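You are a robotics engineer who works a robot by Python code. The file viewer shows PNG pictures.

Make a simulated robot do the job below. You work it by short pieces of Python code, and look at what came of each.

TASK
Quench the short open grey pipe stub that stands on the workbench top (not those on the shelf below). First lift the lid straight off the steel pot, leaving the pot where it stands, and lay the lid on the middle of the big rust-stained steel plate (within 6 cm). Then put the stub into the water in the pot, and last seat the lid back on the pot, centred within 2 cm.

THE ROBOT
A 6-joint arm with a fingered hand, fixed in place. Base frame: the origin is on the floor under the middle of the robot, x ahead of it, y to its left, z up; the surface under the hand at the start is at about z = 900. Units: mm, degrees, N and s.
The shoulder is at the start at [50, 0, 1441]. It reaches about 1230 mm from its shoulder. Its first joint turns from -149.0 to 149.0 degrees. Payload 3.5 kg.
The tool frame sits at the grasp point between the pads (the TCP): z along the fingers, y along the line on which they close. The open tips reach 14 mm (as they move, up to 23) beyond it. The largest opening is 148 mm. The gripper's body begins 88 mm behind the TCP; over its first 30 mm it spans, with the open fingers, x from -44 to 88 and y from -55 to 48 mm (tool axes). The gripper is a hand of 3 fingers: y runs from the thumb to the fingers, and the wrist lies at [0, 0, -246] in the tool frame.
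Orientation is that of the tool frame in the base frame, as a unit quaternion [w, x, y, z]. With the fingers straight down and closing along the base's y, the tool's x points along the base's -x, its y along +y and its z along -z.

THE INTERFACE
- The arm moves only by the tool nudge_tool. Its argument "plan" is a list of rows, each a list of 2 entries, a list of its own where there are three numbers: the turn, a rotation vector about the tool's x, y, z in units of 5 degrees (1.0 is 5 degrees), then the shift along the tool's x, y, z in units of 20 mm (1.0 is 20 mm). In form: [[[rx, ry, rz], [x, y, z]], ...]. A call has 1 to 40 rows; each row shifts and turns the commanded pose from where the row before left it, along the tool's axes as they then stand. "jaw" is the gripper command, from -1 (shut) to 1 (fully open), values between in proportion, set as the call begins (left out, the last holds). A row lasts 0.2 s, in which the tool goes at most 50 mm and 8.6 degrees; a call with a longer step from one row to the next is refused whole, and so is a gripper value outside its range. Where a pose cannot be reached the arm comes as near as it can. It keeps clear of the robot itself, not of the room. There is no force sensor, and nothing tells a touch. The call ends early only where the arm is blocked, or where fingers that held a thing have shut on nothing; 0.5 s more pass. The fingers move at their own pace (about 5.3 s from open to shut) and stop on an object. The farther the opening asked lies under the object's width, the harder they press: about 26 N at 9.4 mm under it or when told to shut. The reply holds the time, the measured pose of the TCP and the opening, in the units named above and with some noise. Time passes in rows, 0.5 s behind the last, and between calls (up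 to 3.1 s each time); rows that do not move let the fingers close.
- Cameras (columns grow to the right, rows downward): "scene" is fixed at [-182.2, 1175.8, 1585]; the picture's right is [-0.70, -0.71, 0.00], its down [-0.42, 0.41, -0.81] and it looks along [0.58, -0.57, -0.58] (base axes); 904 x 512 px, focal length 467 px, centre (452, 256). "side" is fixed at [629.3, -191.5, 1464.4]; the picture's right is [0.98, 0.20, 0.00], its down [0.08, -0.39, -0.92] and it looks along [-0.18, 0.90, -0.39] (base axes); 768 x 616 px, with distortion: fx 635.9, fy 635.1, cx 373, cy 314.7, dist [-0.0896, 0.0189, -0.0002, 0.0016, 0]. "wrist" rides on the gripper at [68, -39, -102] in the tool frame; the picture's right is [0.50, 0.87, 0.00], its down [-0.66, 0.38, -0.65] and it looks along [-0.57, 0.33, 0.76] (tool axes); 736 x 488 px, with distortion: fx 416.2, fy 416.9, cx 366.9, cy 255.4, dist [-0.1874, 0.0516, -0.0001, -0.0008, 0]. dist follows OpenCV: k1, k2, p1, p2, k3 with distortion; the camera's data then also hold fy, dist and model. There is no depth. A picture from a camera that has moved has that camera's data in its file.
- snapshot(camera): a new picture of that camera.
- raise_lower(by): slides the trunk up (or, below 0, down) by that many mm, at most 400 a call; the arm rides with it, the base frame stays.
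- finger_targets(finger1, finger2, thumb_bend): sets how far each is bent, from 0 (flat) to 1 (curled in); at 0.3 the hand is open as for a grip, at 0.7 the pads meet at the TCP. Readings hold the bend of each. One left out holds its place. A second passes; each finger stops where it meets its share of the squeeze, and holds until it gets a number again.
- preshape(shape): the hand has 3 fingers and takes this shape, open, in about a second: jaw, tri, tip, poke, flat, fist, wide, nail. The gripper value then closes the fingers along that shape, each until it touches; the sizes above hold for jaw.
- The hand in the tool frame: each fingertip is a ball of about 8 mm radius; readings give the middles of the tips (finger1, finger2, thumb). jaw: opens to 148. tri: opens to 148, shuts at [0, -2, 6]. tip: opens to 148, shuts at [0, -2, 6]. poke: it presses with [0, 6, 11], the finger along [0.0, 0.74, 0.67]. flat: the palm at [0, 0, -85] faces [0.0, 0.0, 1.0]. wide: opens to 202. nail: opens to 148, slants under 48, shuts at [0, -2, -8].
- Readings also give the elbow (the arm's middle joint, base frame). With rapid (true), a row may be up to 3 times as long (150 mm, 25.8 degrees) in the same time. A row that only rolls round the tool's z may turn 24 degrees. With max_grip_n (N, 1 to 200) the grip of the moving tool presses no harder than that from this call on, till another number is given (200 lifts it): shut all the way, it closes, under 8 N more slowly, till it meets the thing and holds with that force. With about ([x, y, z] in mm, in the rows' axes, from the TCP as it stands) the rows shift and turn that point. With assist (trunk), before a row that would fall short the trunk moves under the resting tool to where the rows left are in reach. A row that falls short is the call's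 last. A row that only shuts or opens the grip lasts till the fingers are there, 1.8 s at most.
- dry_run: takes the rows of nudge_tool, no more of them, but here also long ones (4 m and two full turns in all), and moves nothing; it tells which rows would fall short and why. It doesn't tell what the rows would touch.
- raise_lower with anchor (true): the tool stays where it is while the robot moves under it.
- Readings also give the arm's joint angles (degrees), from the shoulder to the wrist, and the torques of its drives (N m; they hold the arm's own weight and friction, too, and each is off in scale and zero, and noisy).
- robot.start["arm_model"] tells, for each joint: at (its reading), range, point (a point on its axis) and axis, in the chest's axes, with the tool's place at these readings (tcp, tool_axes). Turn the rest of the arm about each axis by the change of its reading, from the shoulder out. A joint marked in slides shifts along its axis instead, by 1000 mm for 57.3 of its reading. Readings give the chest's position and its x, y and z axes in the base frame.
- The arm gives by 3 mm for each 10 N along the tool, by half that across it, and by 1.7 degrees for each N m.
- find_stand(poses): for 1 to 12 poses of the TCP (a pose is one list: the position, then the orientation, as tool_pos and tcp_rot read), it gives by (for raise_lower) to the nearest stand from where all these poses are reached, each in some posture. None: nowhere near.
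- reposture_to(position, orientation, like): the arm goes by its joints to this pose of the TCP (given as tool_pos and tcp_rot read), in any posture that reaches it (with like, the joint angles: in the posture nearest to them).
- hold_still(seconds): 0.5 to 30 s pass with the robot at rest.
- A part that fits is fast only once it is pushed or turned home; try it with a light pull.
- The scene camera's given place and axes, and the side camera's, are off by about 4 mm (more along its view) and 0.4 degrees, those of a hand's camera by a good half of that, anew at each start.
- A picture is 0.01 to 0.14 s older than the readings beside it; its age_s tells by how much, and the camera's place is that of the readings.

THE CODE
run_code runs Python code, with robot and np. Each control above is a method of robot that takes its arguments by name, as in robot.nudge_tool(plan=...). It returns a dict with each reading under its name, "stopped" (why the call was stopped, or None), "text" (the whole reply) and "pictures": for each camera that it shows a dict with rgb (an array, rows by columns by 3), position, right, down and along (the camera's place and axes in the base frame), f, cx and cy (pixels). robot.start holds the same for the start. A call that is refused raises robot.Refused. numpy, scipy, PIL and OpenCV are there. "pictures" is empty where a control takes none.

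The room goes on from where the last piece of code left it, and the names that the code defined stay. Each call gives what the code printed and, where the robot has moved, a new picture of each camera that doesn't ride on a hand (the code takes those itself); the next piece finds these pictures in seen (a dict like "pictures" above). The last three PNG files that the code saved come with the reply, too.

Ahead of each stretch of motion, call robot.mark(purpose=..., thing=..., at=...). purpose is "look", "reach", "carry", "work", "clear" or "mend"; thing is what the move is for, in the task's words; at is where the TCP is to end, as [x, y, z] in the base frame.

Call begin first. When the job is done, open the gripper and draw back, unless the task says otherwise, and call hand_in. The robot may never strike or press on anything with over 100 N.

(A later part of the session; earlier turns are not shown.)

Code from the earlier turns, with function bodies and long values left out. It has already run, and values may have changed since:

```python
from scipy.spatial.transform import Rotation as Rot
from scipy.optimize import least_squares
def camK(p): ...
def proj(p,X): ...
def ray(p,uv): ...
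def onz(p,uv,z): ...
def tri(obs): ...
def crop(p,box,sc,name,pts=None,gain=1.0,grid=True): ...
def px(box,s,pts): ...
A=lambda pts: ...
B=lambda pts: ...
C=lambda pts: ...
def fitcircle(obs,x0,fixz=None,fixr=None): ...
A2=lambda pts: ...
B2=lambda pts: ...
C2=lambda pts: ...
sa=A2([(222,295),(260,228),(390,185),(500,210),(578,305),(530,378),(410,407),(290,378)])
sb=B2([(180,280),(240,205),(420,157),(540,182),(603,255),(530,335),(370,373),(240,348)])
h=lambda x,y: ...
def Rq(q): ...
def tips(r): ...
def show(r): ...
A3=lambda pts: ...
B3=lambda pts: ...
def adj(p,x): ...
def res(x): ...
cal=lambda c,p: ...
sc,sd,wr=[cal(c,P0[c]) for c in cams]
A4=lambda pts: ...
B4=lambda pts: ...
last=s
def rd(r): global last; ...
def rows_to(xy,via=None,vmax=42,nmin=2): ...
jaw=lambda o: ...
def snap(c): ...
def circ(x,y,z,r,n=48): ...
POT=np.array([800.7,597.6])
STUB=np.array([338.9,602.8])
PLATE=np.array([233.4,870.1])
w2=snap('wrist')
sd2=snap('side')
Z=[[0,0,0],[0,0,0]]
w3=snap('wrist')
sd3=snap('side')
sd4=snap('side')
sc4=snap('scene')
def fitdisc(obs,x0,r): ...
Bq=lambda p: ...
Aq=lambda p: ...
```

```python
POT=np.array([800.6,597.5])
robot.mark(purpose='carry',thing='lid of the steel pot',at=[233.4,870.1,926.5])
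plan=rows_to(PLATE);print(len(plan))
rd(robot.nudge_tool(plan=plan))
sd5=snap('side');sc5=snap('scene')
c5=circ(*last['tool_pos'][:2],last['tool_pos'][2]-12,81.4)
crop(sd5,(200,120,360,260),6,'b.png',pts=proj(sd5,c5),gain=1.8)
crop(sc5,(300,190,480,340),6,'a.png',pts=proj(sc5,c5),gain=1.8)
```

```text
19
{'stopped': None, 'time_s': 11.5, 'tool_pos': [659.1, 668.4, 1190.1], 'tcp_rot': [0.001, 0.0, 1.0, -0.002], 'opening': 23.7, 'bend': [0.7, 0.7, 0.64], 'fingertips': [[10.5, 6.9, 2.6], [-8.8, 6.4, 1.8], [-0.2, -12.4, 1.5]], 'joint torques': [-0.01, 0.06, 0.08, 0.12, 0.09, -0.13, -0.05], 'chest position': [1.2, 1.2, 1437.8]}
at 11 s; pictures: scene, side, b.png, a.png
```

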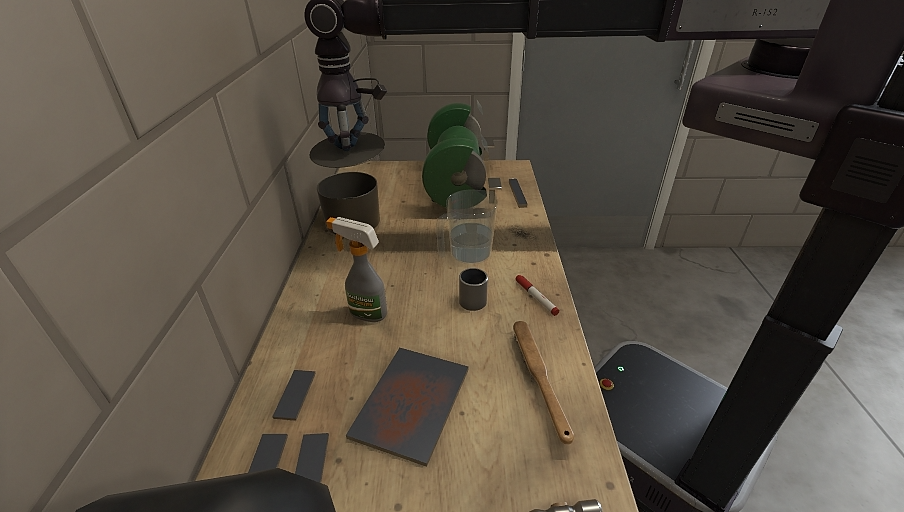

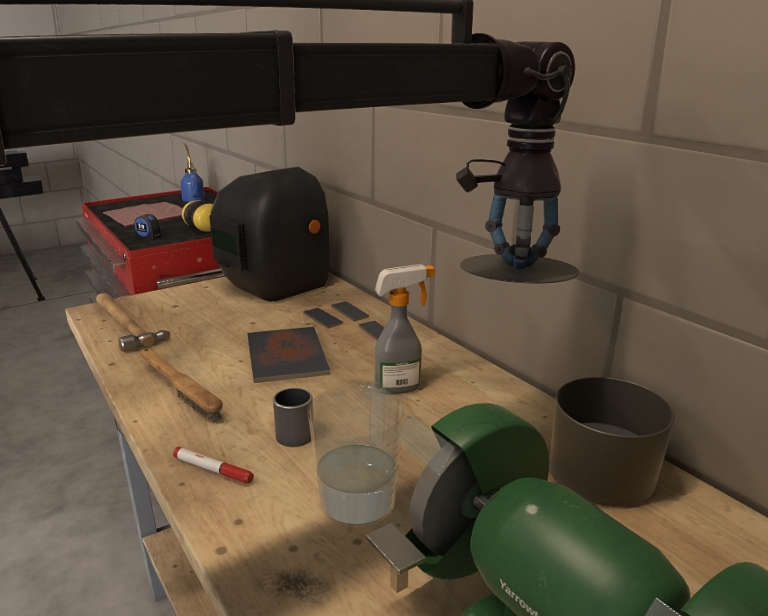

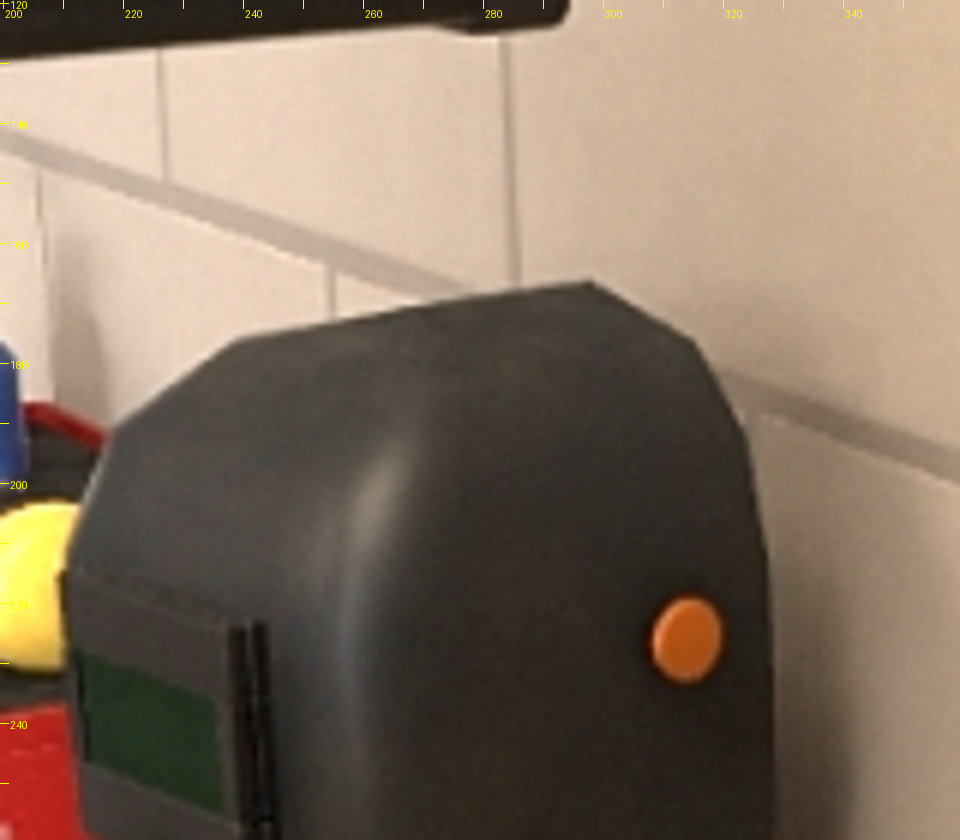

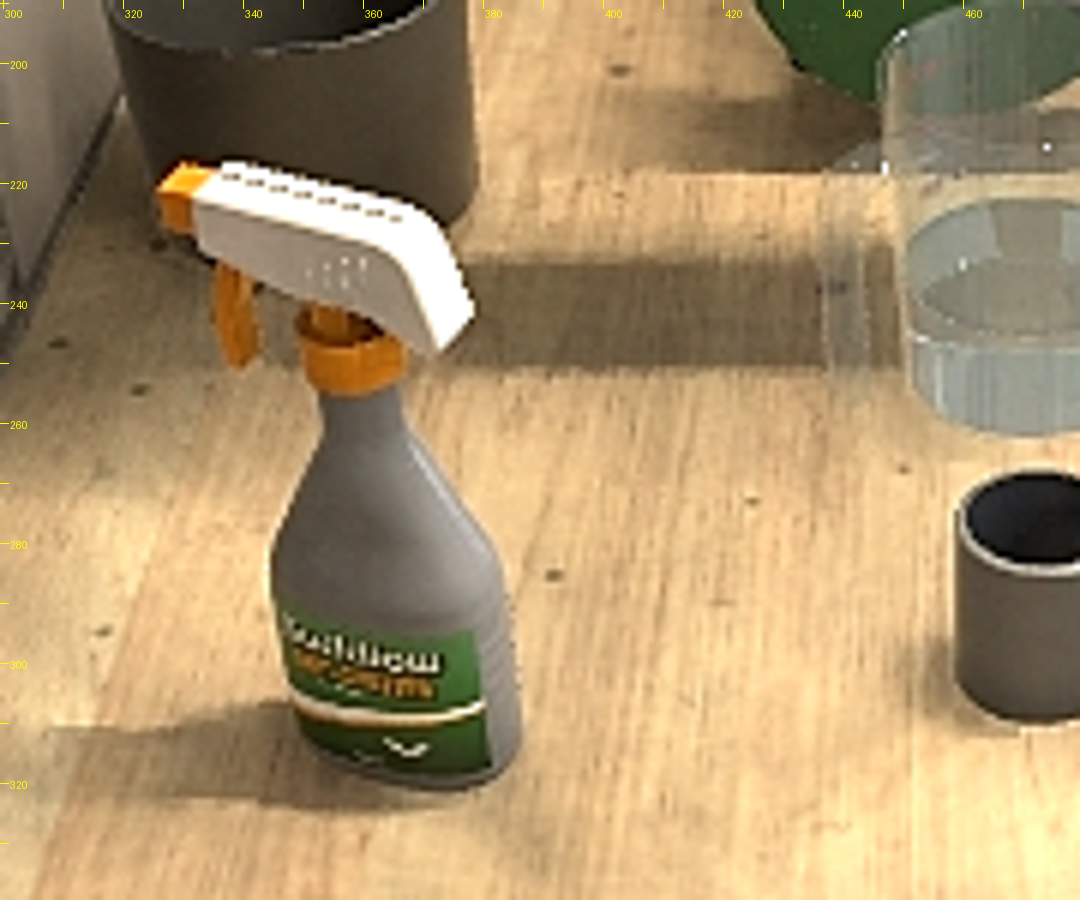

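```python
print(last['text'])
plan=rows_to(PLATE);print(len(plan))
show(robot.dry_run(plan=plan))
```

```text
time_s: 11.5
tool_pos: [659.1, 668.4, 1190.1]
tcp_rot: [0.001, 0.0, 1.0, -0.002]
opening: 23.7
shape: jaw
bend: [0.7, 0.7, 0.64]
fingertips: [[10.5, 6.9, 2.6], [-8.8, 6.4, 1.8], [-0.2, -12.4, 1.5]]
joint angles: [-47.7, 0.0, 12.6, 14.0, -0.1, -90.0, -42.3]
joint torques: [-0.01, 0.06, 0.08, 0.12, 0.09, -0.13, -0.05]
elbow: [590.5, 592.1, 1437.0]
out of reach, approached as far as the arm can: row 6 (row 6: the arm can't take that pose from this posture; short by 11.0 mm and 0.0 degrees)
joints allow a turn about the tool's z of: [210.0, -130.0]
trunk travel left (down, up): [-951.0, 19.0]
chest position: [1.2, 1.2, 1437.8]
chest axes: [[1.0, -0.0001, -0.0004], [0.0001, 1.0, -0.0001], [0.0004, 0.0001, 1.0]]
16
would fall short: row 13 (row 13: the arm can't take that pose from this posture; short by 36.0 mm and 0.0 degrees; no clear posture reaches the last pose from here; with assist the robot looks for a place from which the rows are in reach)
fingertips at the last pose, as now bent (base frame): [[223.0, 876.0, 1191.0], [242.0, 875.0, 1191.0], [233.0, 857.0, 1192.0]]
at 11 s; pictures: scene, side
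```

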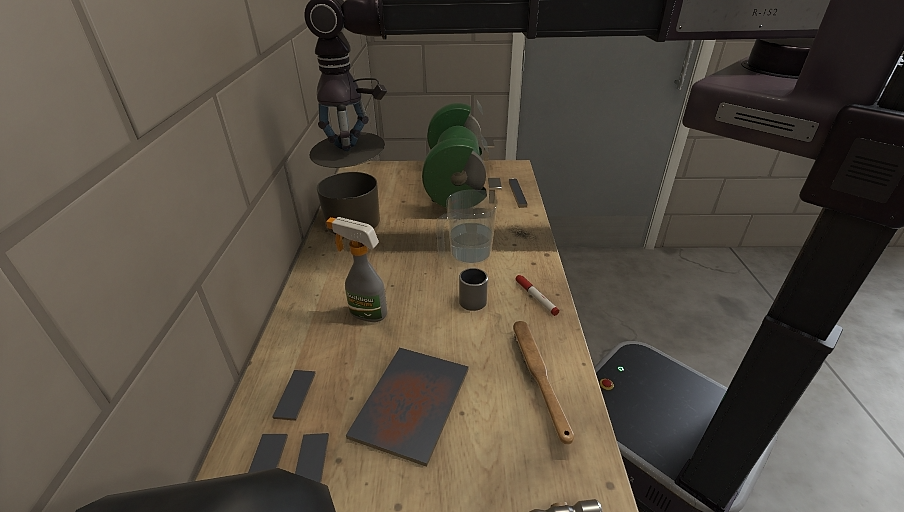

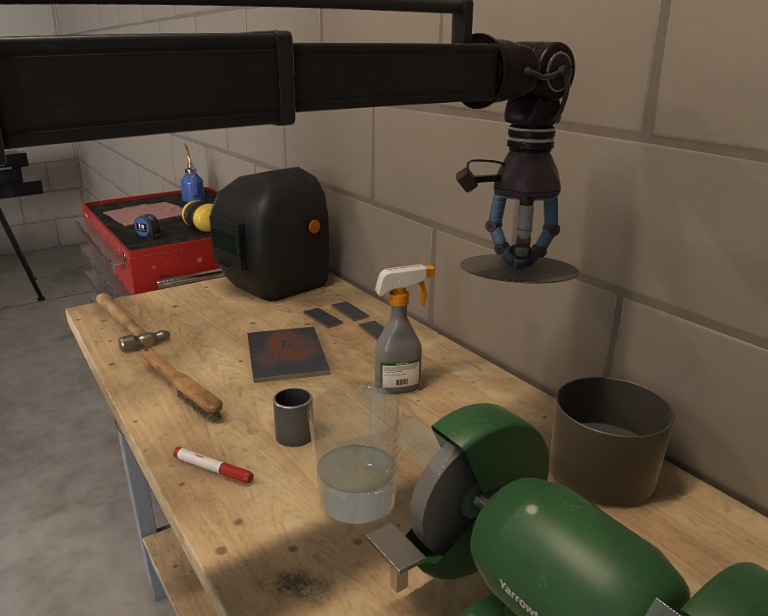

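```python
import re,ast
def dtips(plan):
    t=robot.dry_run(plan=plan)['text']
    return np.array(ast.literal_eval(re.search(r'\(base frame\): (\[\[.*\]\])',t).group(1))),t
def cmdpose():
    a=dtips([[[0,0,0],[190,0,0]]])[0];a2=dtips([[[0,0,0],[-190,0,0]]])[0]
    b=dtips([[[0,0,0],[0,190,0]]])[0];b2=dtips([[[0,0,0],[0,-190,0]]])[0]
    ex=(a-a2).mean(0)/7600;ey=(b-b2).mean(0)/7600
    R=Rot.from_matrix(np.c_[ex,ey,np.cross(ex,ey)])
    p=(a+a2+b+b2).mean(0)/4-R.apply(np.mean(last['fingertips'],axis=0))
    return p,R
pc_,Rc=cmdpose();print(pc_,np.degrees((Rc*Rq([0,0,1,0]).inv()).as_rotvec()))
R0=Rc
plan=rows_to(PLATE);print(dtips(plan)[1])
```

```text
Traceback (most recent call last):
  File "code15", line 13, in <module>
    pc_,Rc=cmdpose();print(pc_,np.degrees((Rc*Rq([0,0,1,0]).inv()).as_rotvec()))
           ~~~~~~~^^
  File "code15", line 7, in cmdpose
    a=dtips([[[0,0,0],[190,0,0]]])[0];a2=dtips([[[0,0,0],[-190,0,0]]])[0]
      ~~~~~^^^^^^^^^^^^^^^^^^^^^^^
  File "code15", line 4, in dtips
    t=robot.dry_run(plan=plan)['text']
      ~~~~~~~~~~~~~^^^^^^^^^^^
Refused: 190 is not a number from -75 to 75
at 11 s; pictures: none, as the robot has not moved
```

```python
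def cmdpose():
    f=lambda v:dtips([[[0,0,0],v]]*2)[0]
    a,a2,b,b2=f([75,0,0]),f([-75,0,0]),f([0,75,0]),f([0,-75,0])
    ex=(a-a2).mean(0)/6000;ey=(b-b2).mean(0)/6000
    R=Rot.from_matrix(np.c_[ex,ey,np.cross(ex,ey)])
    p=(a+a2+b+b2).mean(0)/4-R.apply(np.mean(last['fingertips'],axis=0))
    return p,R
pc_,Rc=cmdpose();print(pc_,np.degrees((Rc*Rq([0,0,1,0]).inv()).as_rotvec()))
R0=Rc
plan=rows_to(PLATE);print(dtips(plan)[1])
```

```text
[ 659.17  667.03 1193.3 ] [ 0.    0.   -0.02]
would fall short: row 13 (row 13: the arm can't take that pose from this posture; short by 36.0 mm and 0.0 degrees; no clear posture reaches the last pose from here; with assist the robot looks for a place from which the rows are in reach)
fingertips at the last pose, as now bent (base frame): [[223.0, 876.0, 1191.0], [242.0, 875.0, 1191.0], [233.0, 857.0, 1192.0]]
at 11 s; pictures: scene, side
```

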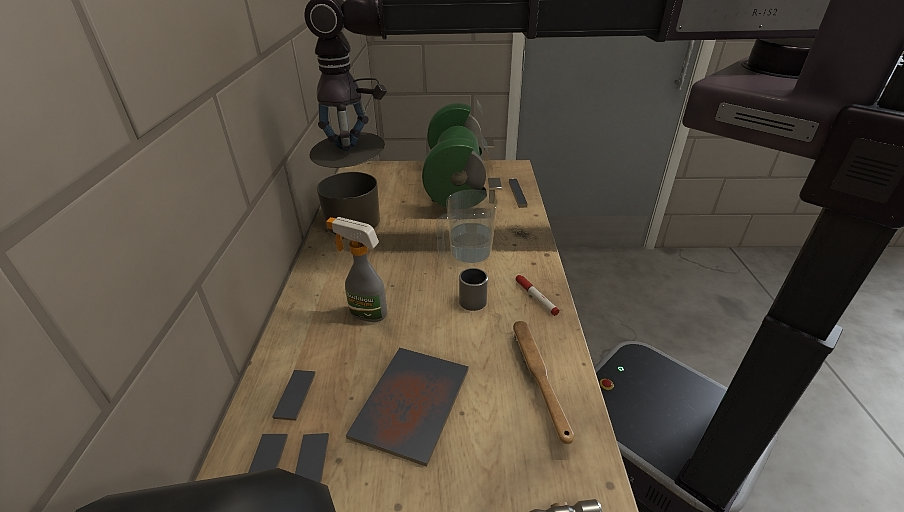

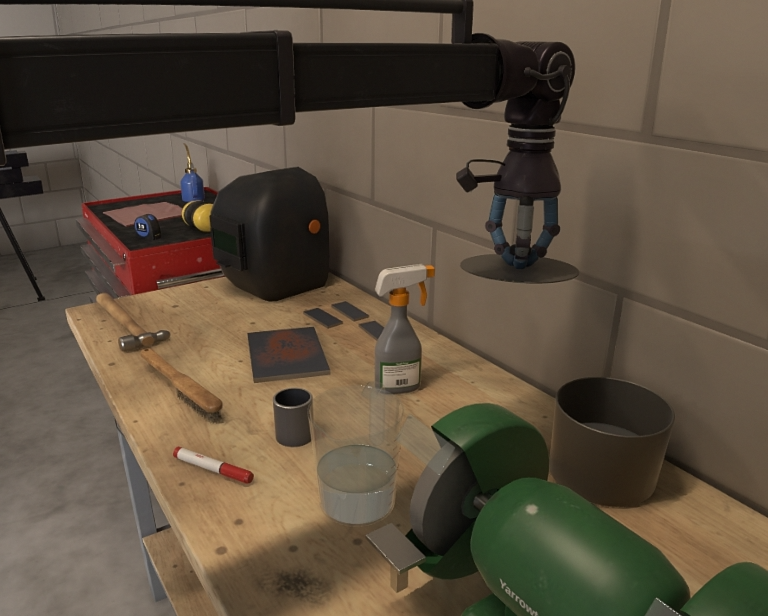

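```python
import copy
def withdz(plan,dz):
    p=copy.deepcopy(plan);p[0][1][2]+=-dz/20;return p
for dz in [-12,-8,-6,-5,-4,-3,-2.5,-2,-1.5,-1,-.5,0,1,2,4,8]:
    print(dz,dtips(withdz(plan,dz))[1].split('\n')[0][:150])
for dz in(-30,30):print(dz,dtips([[[0,0,0],[0,0,-dz/20]]])[1].split('\n')[0])
```

```text
-12 would fall short: row 1, 14 (row 1: the arm can't take that pose from this posture; short by 11.0 mm and 0.0 degrees; no clear posture reaches the las
-8 would fall short: row 1, 14 (row 1: the arm can't take that pose from this posture; short by 7.0 mm and 0.0 degrees; no clear posture reaches the last
-6 would fall short: row 1, 14 (row 1: the arm can't take that pose from this posture; short by 5.0 mm and 0.0 degrees; no clear posture reaches the last
-5 would fall short: row 1, 14 (row 1: the arm can't take that pose from this posture; short by 4.0 mm and 0.0 degrees; no clear posture reaches the last
-4 would fall short: row 1, 14 (row 1: the arm can't take that pose from this posture; short by 3.0 mm and 0.0 degrees; another posture of the arm reache
-3 every row is in reach
-2.5 every row is in reach
-2 every row is in reach
-1.5 every row is in reach
-1 would fall short: row 14 (row 14: the arm can't take that pose from this posture; short by 17.0 mm and 0.0 degrees; no clear posture reaches the last 
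-0.5 would fall short: row 13 (row 13: the arm can't take that pose from this posture; short by 12.0 mm and 0.0 degrees; no clear posture reaches the last 
0 would fall short: row 13 (row 13: the arm can't take that pose from this posture; short by 36.0 mm and 0.0 degrees; no clear posture reaches the last 
1 would fall short: row 2 (row 2: the arm can't take that pose from this posture; short by 7.0 mm and 0.0 degrees; no clear posture reaches the last pos
2 would fall short: row 1, 14 (row 1: the arm can't take that pose from this posture; short by 3.0 mm and 0.0 degrees; no clear posture reaches the last
4 would fall short: row 1, 14 (row 1: the arm can't take that pose from this posture; short by 5.0 mm and 0.0 degrees; no clear posture reaches the last
8 would fall short: row 1, 14 (row 1: the arm can't take that pose from this posture; short by 9.0 mm and 0.0 degrees; no clear posture reaches the last
-30 would fall short: row 1 (row 1: the arm can't take that pose from this posture; short by 29.0 mm and 0.0 degrees; no clear posture reaches the last pose from here; with assist the robot looks for a place from which the rows are in reach)
30 would fall short: row 1 (row 1: the arm can't take that pose from this posture; short by 31.0 mm and 0.0 degrees; no clear posture reaches the last pose from here; it does with the tool turned by [30.0, 0.0, 0.0] degrees about the base axes; with assist the robot looks for a place from which the rows are in reach)
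at 11 s; pictures: scene, side
```

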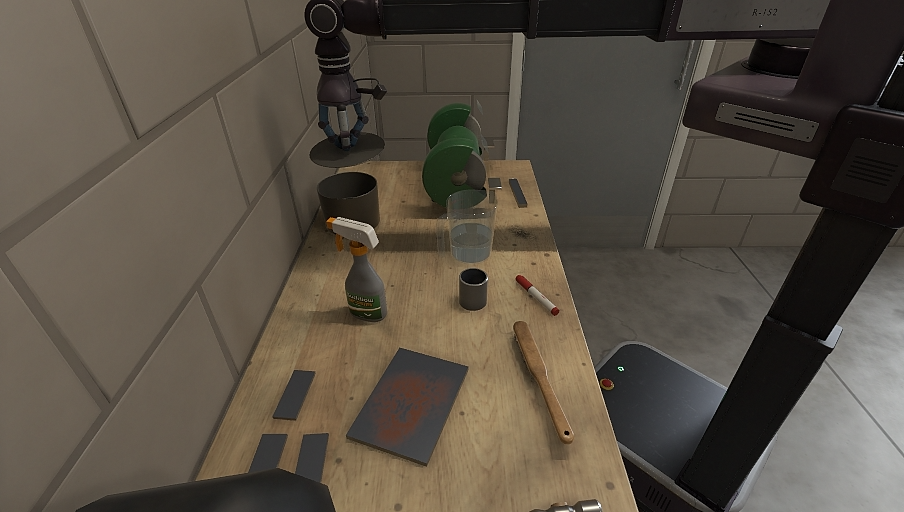

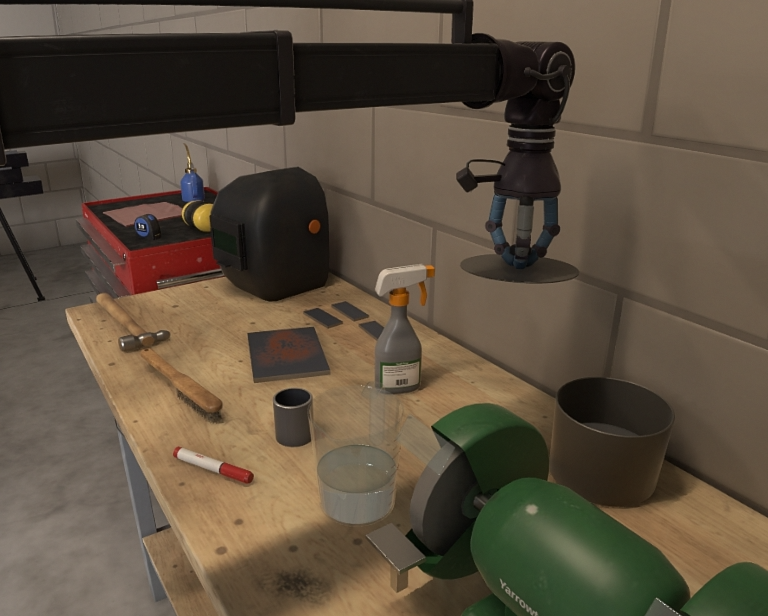

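```python
def ramp(plan,d0,d1):
    p=withdz(plan,d0);L=np.array([np.linalg.norm(r[1][:2]) for r in plan]);L=L/L.sum()
    for r,l in zip(p,L):r[1][2]+=-(d1-d0)*l/20
    return p
ok=lambda plan:robot.dry_run(plan=plan)['text'].startswith('every row')
def tune(plan):
    g=np.arange(-6,6.01,.5)
    a=[d for d in g if ok(withdz(plan[:3],d))];d0=float(np.median(a))
    b=[d for d in g if ok(ramp(plan,d0,d))];d1=float(np.median(b))
    p=ramp(plan,d0,d1);print('start',a,'end',b);assert ok(p);return p
plan=tune(rows_to(PLATE))
rd(robot.nudge_tool(plan=plan));print([l for l in last['text'].split('\n') if 'reach' in l])
sd5=snap('side');sc5=snap('scene')
c5=circ(*last['tool_pos'][:2],last['tool_pos'][2]-12,81.4)
def around(p,X,hw,hh,s,name,pts=None,gain=1.8):
    u,v=proj(p,X)[0].round().astype(int);box=(u-hw,v-hh,u+hw,v+hh);crop(p,box,s,name,pts=None if pts is None else proj(p,pts),gain=gain);print(name,box);return lambda q:px(box,s,q)
Bq=around(sd5,last['tool_pos'],80,60,6,'b.png',c5);Aq=around(sc5,last['tool_pos'],90,70,6,'a.png',c5)
```

```text
start [np.float64(-3.5), np.float64(-3.0), np.float64(-2.5), np.float64(-2.0), np.float64(-1.5), np.float64(-1.0), np.float64(-0.5), np.float64(0.0), np.float64(0.5)] end [np.float64(-5.5), np.float64(-5.0), np.float64(-4.5), np.float64(-4.0), np.float64(-3.5), np.float64(-3.0), np.float64(-2.5), np.float64(-2.0), np.float64(-1.5), np.float64(-1.0)]
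{'stopped': None, 'time_s': 15.0, 'tool_pos': [232.5, 868.3, 1190.5], 'tcp_rot': [0.001, 0.0, 1.0, -0.002], 'opening': 23.1, 'bend': [0.7, 0.7, 0.64], 'fingertips': [[8.9, 7.9, 2.0], [-7.8, 6.3, 2.3], [-0.2, -12.4, 1.5]], 'joint torques': [-0.57, 0.05, -0.34, -0.4, 0.09, 0.02, 0.04], 'chest position': [0.2, 2.2, 1437.1]}
[]
b.png (np.int64(196), np.int64(149), np.int64(356), np.int64(269))
a.png (np.int64(311), np.int64(199), np.int64(491), np.int64(339))
at 15 s; pictures: scene, side, b.png, a.png
```

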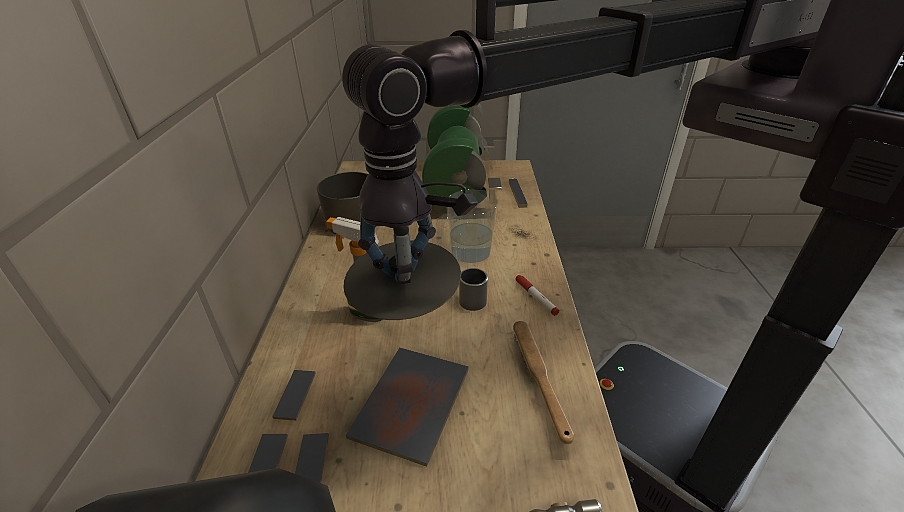

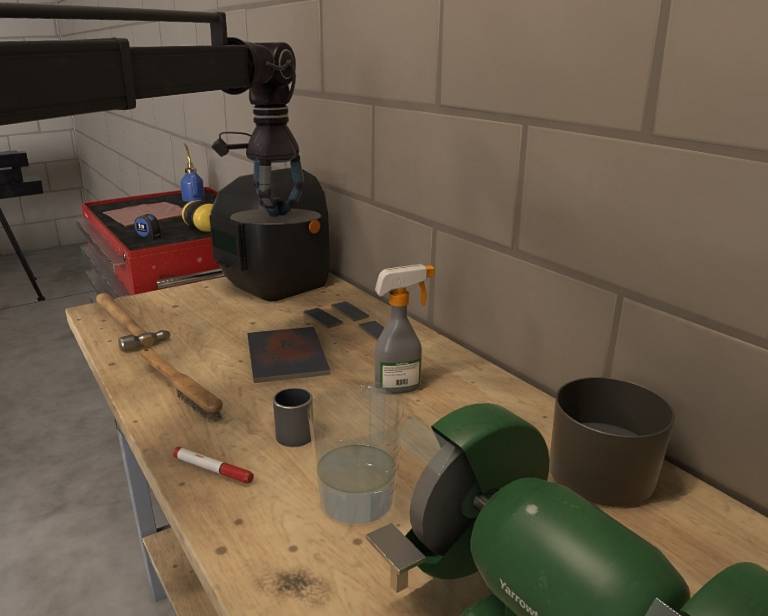

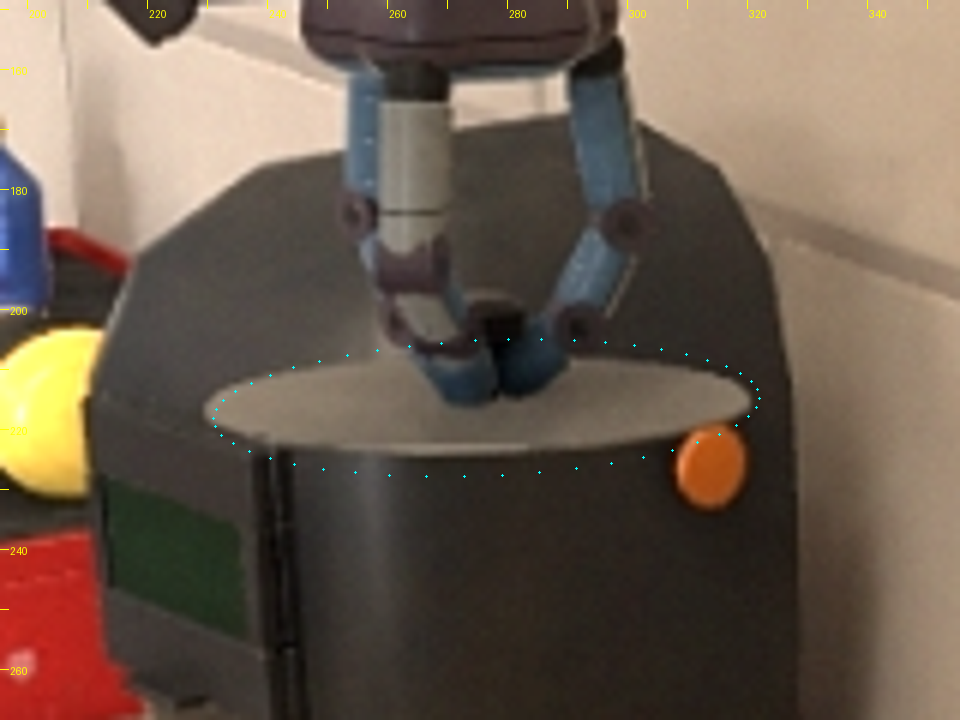

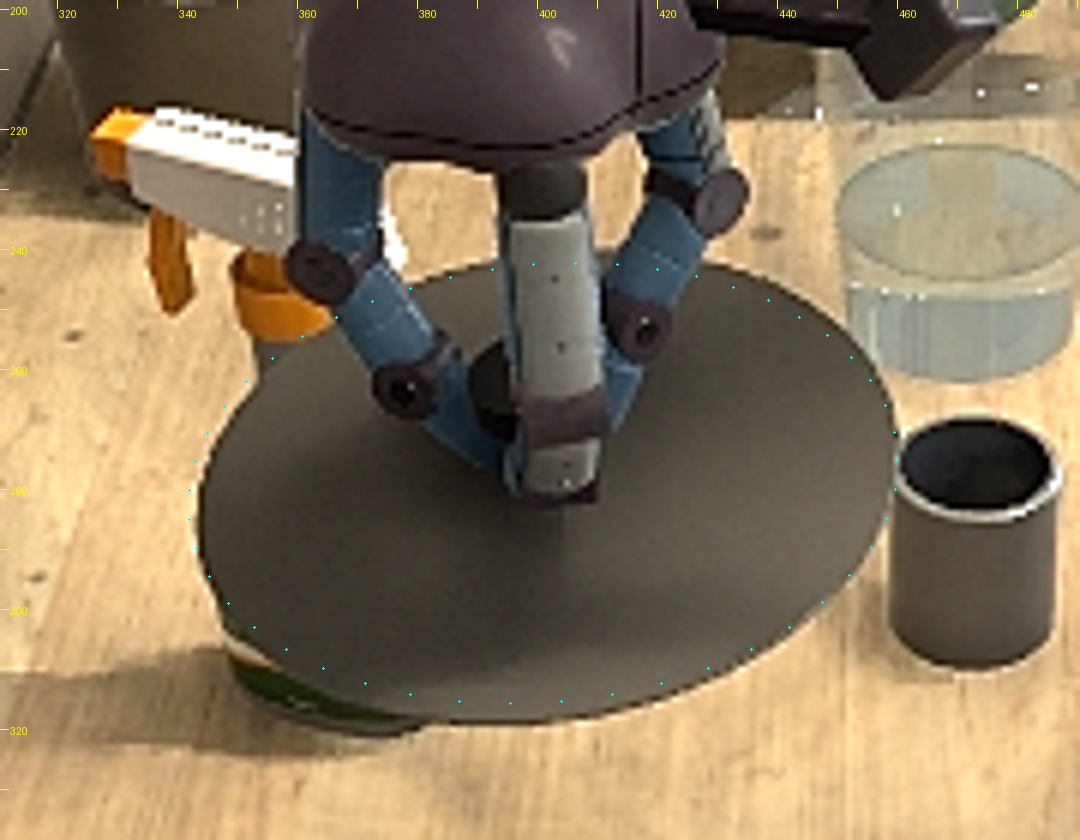

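```python
print('lid',fitdisc([(sd5,Bq([(204,410),(240,385),(340,363),(620,358),(710,373),(752,400),(690,433),(560,450),(420,454),(280,441)])),(sc5,Aq([(197,520),(230,410),(300,343),(450,272),(740,270),(840,332),(900,460),(860,575),(750,668),(620,715),(480,726),(300,683),(222,610)]))],[233,868,1178],81.4))
rd(robot.raise_lower(by=926.0-last['tool_pos'][2]))
sd6=snap('side');sc6=snap('scene')
c6=circ(*last['tool_pos'][:2],909.5,81.4)
Bq=around(sd6,last['tool_pos'],70,50,7,'b.png',c6);Aq=around(sc6,last['tool_pos'],80,70,6,'a.png',c6)
```

```text
lid (array([ 229.8 ,  869.47, 1179.03,   -4.05,   -0.57]), np.float64(0.355649904732564))
{'stopped': None, 'time_s': 18.6, 'tool_pos': [233.4, 868.3, 926.3], 'tcp_rot': [0.0, 0.0, 1.0, 0.003], 'opening': 22.7, 'bend': [0.7, 0.71, 0.64], 'fingertips': [[8.9, 7.9, 2.0], [-7.8, 6.3, 2.3], [0.3, -13.2, 2.6]], 'joint torques': [-0.01, 0.05, 0.87, 0.81, -0.02, -0.01, 0.01], 'chest position': [-0.0, -0.2, 1171.2]}
b.png (np.int64(215), np.int64(292), np.int64(355), np.int64(392))
a.png (np.int64(331), np.int64(321), np.int64(491), np.int64(461))
at 19 s; pictures: scene, side, b.png, a.png
```

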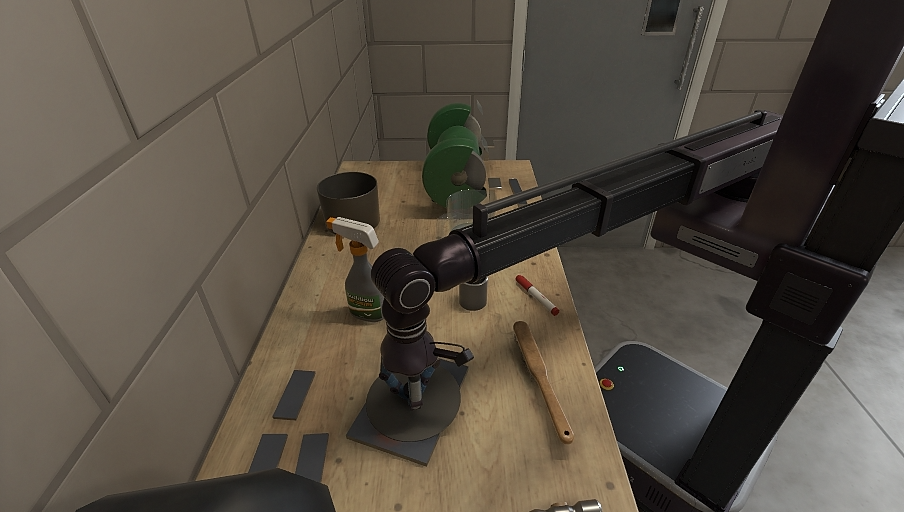

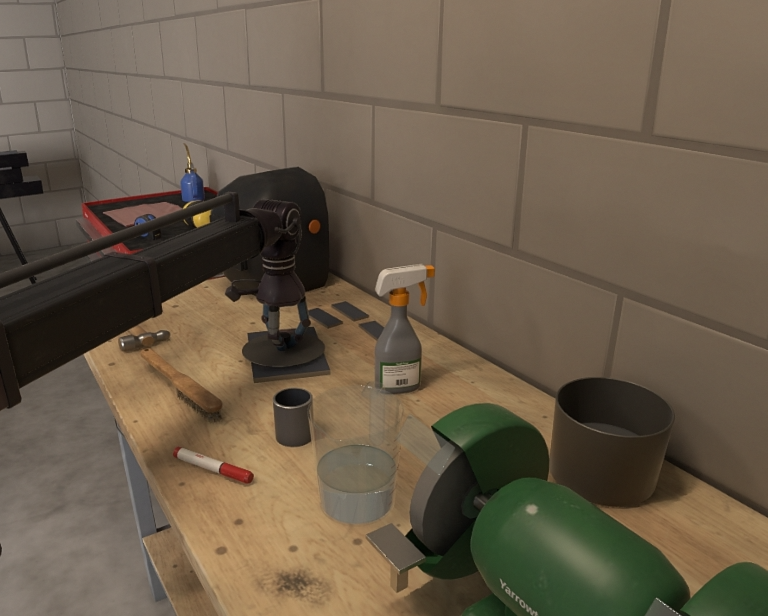

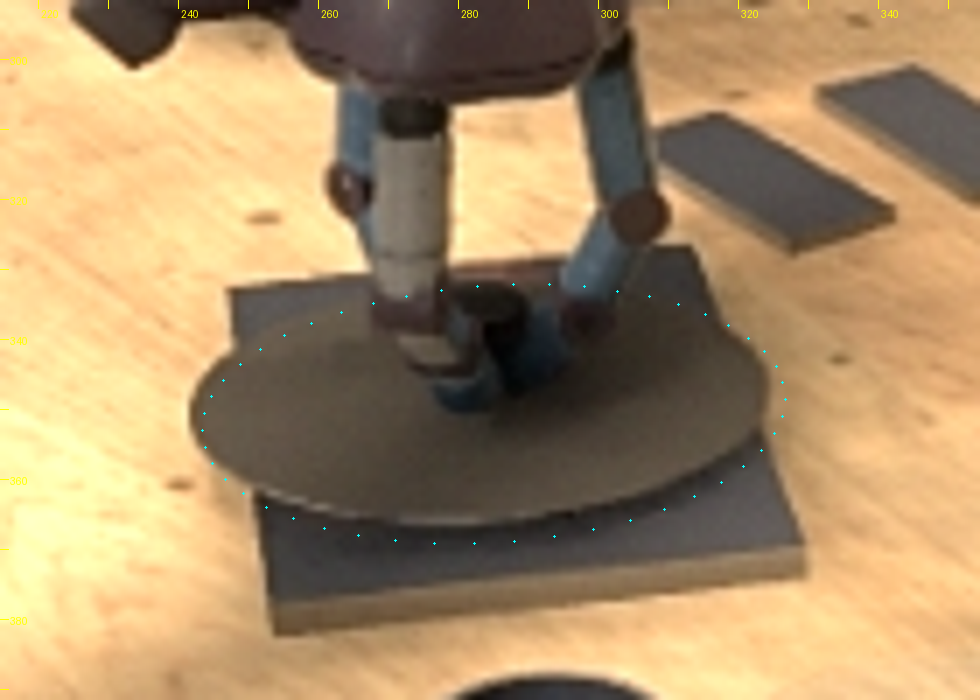

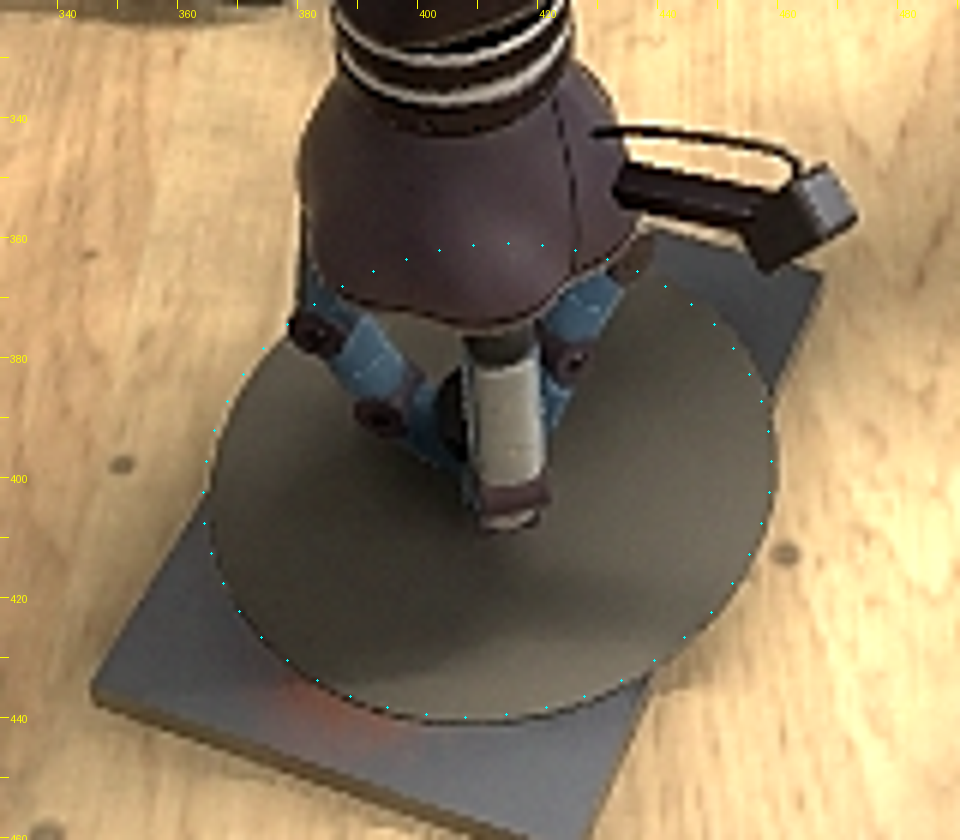

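```python
def chk():
    l=[l for l in last['text'].split('\n') if 'reach' in l or 'block' in l]
    if l or last['stopped']: raise RuntimeError(str(l)+str(last['stopped']))
def tune(plan):
    g=np.arange(-7,7.01,.5)
    a=[d for d in g if ok(withdz(plan[:3],d))];d0=float(np.median(a))
    b=[d for d in g if ok(ramp(plan,d0,d))];d1=float(np.median(b))
    p=ramp(plan,d0,d1);print('start',a[0],a[-1],'end',b[0],b[-1]);assert ok(p);return p
robot.mark(purpose='clear',thing='lid of the steel pot',at=[233.4,868.3,1012])
rd(robot.nudge_tool(plan=[Z],jaw=jaw(56)));chk()
w7=snap('wrist')
crop(w7,(184,120,552,364),3,'c.png',pts=proj(w7,np.r_[circ(*last['tool_pos'][:2],936.5,15,16),tips(last)]),gain=1.8,grid=False)
assert last['opening']>48
rd(robot.raise_lower(by=1012-last['tool_pos'][2]));chk()
robot.mark(purpose='reach',thing='pipe stub',at=[*STUB.tolist(),962])
pc_,R0=cmdpose();print(pc_)
rd(robot.nudge_tool(plan=tune(rows_to(STUB+np.array(last['tool_pos'][:2])-pc_[:2])),jaw=jaw(90)));chk()
w8=snap('wrist')
crop(w8,(0,0,736,488),2,'b.png',pts=proj(w8,np.r_[circ(*STUB,970,26.6,24),circ(*STUB,899,30,24),tips(last)]),gain=1.3,grid=False)
```

```text
{'stopped': None, 'time_s': 20.4, 'tool_pos': [232.7, 865.5, 925.7], 'tcp_rot': [0.001, 0.0, 1.0, 0.001], 'opening': 57.2, 'bend': [0.56, 0.55, 0.55], 'fingertips': [[30.1, 18.2, 5.5], [-29.4, 17.8, 4.7], [-0.2, -35.3, 5.2]], 'joint torques': [-0.68, 0.05, -0.47, -0.43, 0.0, -0.18, 0.03], 'chest position': [-0.8, -1.3, 1171.3]}
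{'stopped': None, 'time_s': 22.1, 'tool_pos': [232.8, 867.3, 1012.6], 'tcp_rot': [0.0, 0.0, 1.0, 0.0], 'opening': 56.6, 'bend': [0.54, 0.54, 0.54], 'fingertips': [[31.9, 18.0, 6.2], [-31.6, 18.6, 6.0], [0.2, -35.9, 5.7]], 'joint torques': [0.25, 0.06, 0.09, 0.14, -0.01, -0.03, -0.01], 'chest position': [-0.5, 0.8, 1257.5]}
[ 233.42  867.77 1011.97]
start -2.0 2.0 end -1.5 2.5
{'stopped': None, 'time_s': 24.6, 'tool_pos': [340.6, 602.9, 1011.3], 'tcp_rot': [0.0, 0.0, 1.0, 0.0], 'opening': 90.0, 'bend': [0.46, 0.46, 0.46], 'fingertips': [[45.3, 25.6, 5.6], [-44.8, 26.3, 6.3], [0.3, -53.3, 5.5]], 'joint torques': [-0.55, 0.07, -0.53, -0.45, -0.1, -0.13, 0.05], 'chest position': [-0.5, 0.6, 1257.5]}
at 25 s; pictures: scene, side, c.png, b.png
```

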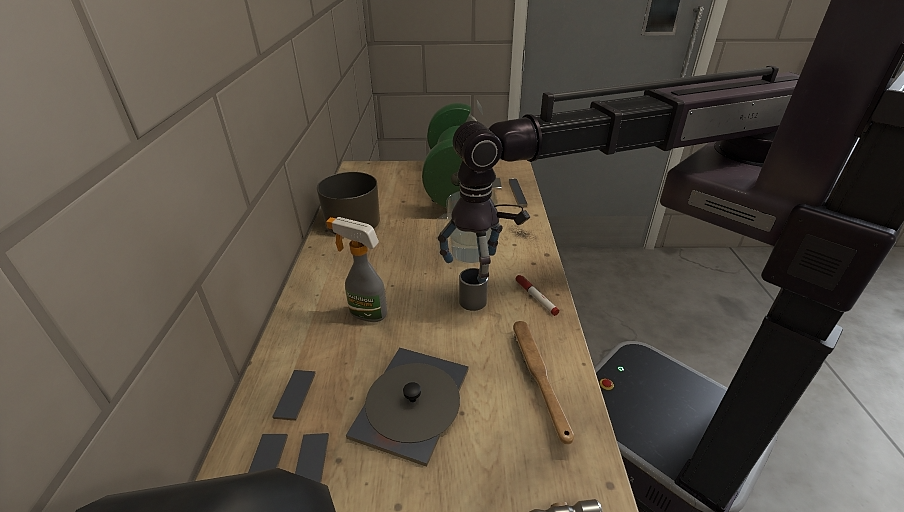

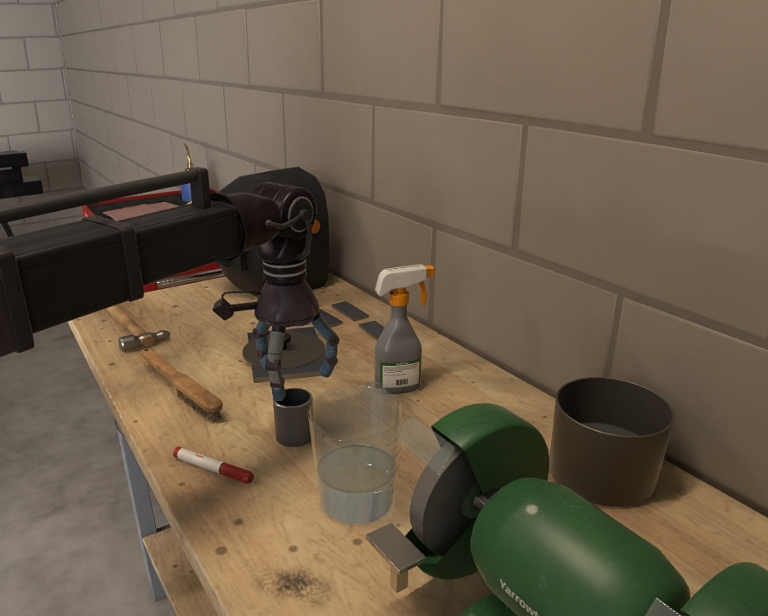

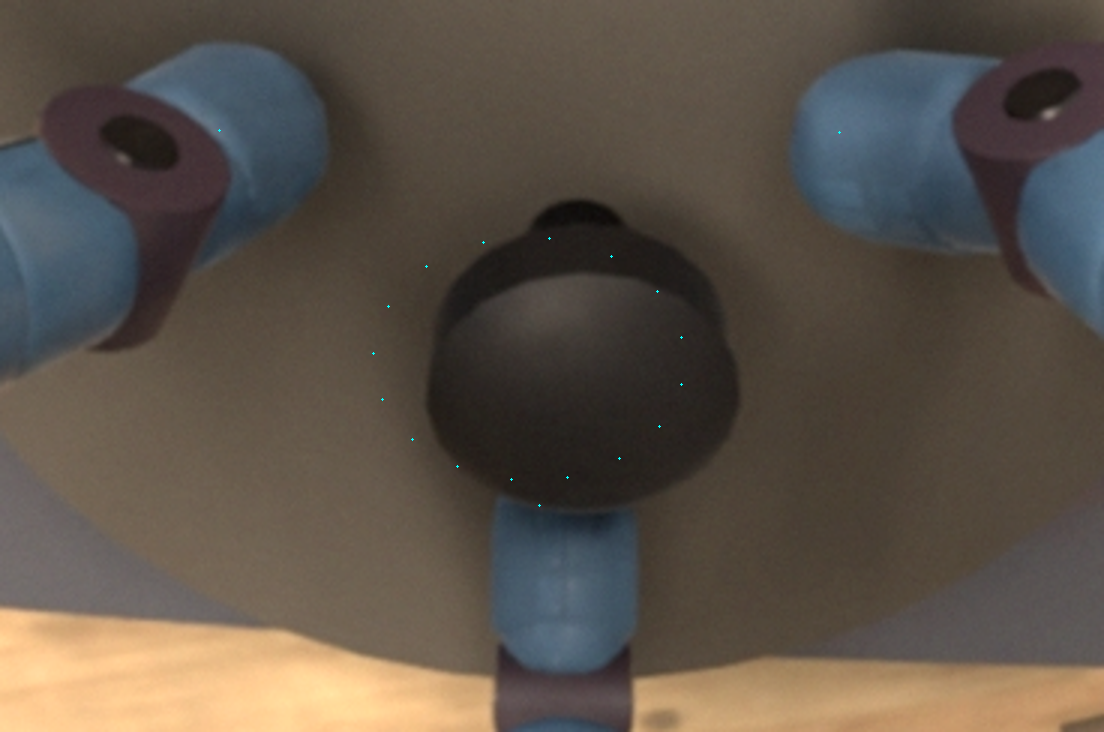

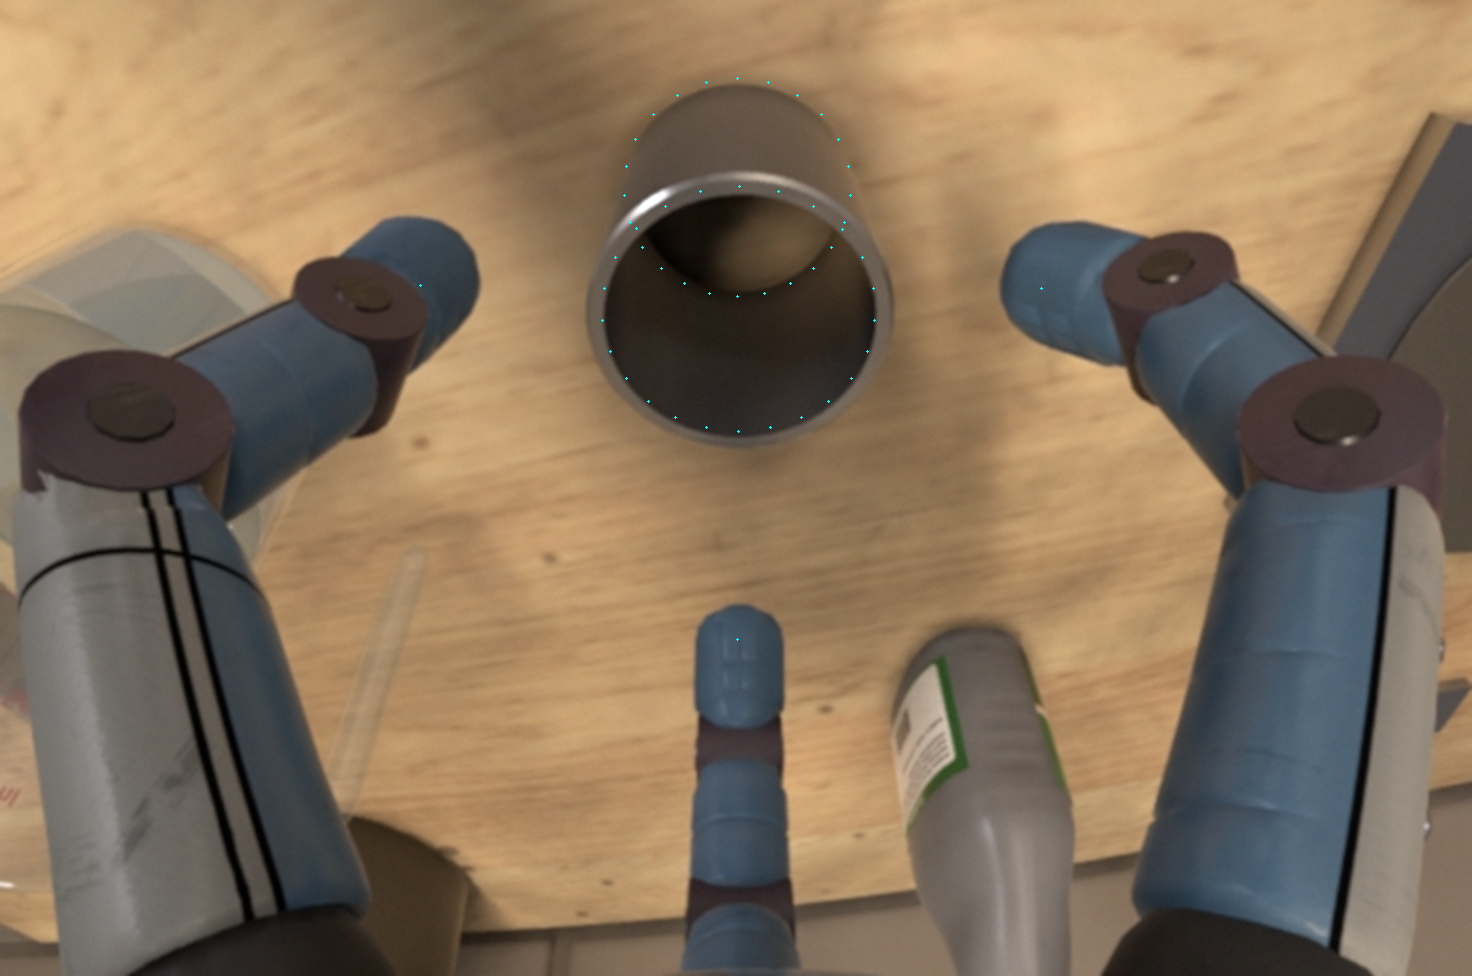

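```python
Bk=lambda p:px((540,300),6,p)
tc=np.array([801.3,599.8,1040.3]);e1=np.array([-.866,.5,0]);e2=np.array([-.5,-.866,0])
for a,b in(((227,286),(1267,418)),((243,426),(1078,293))):
    X,e=tri([(sd2,Bk([a])[0]),(w2,h(*b))]);d=X-tc;print('r',d@e1,'side',d@e2,'up',d[2],e)
def onplane(p,uv,tc,off):
    c,v=ray(p,uv);t=(off-(c-tc)@e2)/(v@e2);d=c+v*t-tc;return round(d@e1,1),round(d[2],1)
for nm,p,t,qs in(('61',w2,tc,[(1267,418),(1368,415),(1078,293),(1143,280)]),('90',w8,np.array(last['tool_pos']),[(1337,414),(1445,415),(1166,266),(1234,255)])):
    print(nm,[onplane(p,h(*q),t,10.5) for q in qs])
hs=lambda L:[h(*q) for q in L]
print('stub top inner',fitcircle([(w8,hs([(605,315),(640,232),(740,194),(840,232),(876,315),(835,402),(740,437),(645,402)])),(sc,sa),(sd,sb)],[339,603,970,26]))
print('stub top outer',fitcircle([(w8,hs([(586,310),(630,212),(740,170),(850,212),(894,310),(850,408),(740,448),(632,410)]))],[339,603,970,30],fixz=969))
print(robot.snapshot(camera='scene')['text'])
```

```text
r 61.146589093447695 side 5.446478711523467 up 42.64316825551464 [0.1, 0.1]
r 52.74969351480367 side 5.402707036192671 up 9.316491404441422 [0.1, 0.1]
61 [(np.float64(59.1), np.float64(47.7)), (np.float64(66.1), np.float64(52.0)), (np.float64(51.6), np.float64(17.1)), (np.float64(58.5), np.float64(20.1))]
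90 [(np.float64(66.4), np.float64(49.8)), (np.float64(73.3), np.float64(54.6)), (np.float64(63.8), np.float64(17.7)), (np.float64(70.6), np.float64(21.3))]
stub top inner (array([339.7 , 603.65, 970.34,  26.57]), np.float64(0.41533314617527545))
stub top outer (array([339.97, 603.77, 970.  ,  30.5 ]), np.float64(0.35372655633821765))
taken
at 25 s; pictures: none, as the robot has not moved
```

```python
robot.mark(purpose='reach',thing='pipe stub',at=[340,603.5,963])
rd(robot.raise_lower(by=963-last['tool_pos'][2]));chk()
rd(robot.nudge_tool(plan=[Z],jaw=-1));chk()
w9=snap('wrist');sd9=snap('side');sc9=snap('scene')
STUB=np.array([339.8,603.7])
c9=np.r_[circ(*STUB,970,30.4,24),circ(*STUB,899,30.4,24)]
crop(w9,(0,0,736,488),2,'c.png',pts=proj(w9,np.r_[c9,tips(last)]),gain=1.3,grid=False)
Bq=around(sd9,last['tool_pos'],60,65,7,'b.png',c9);Aq=around(sc9,last['tool_pos'],50,50,9,'a.png',c9)
```

```text
{'stopped': 'the arm was blocked; the commanded pose is now the measured one', 'time_s': 25.8, 'tool_pos': [340.9, 601.8, 977.7], 'tcp_rot': [-0.002, 0.001, 1.0, -0.01], 'opening': 89.3, 'bend': [0.46, 0.46, 0.46], 'fingertips': [[45.3, 25.6, 5.6], [-44.8, 26.3, 6.3], [0.3, -53.3, 5.5]], 'joint torques': [0.27, 0.04, -0.68, -0.34, 0.02, -0.05, 0.01], 'chest position': [0.9, 1.0, 1223.8]}
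Traceback (most recent call last):
  File "code22", line 3, in <module>
    rd(robot.raise_lower(by=963-last['tool_pos'][2]));chk()
                                                      ~~~^^
  File "code20", line 4, in chk
    if l or last['stopped']: raise RuntimeError(str(l)+str(last['stopped']))
                             ^^^^^^^^^^^^^^^^^^^^^^^^^^^^^^^^^^^^^^^^^^^^^^^
RuntimeError: ['stopped: the arm was blocked; the commanded pose is now the measured one']the arm was blocked; the commanded pose is now the measured one
at 26 s; pictures: scene, side
```

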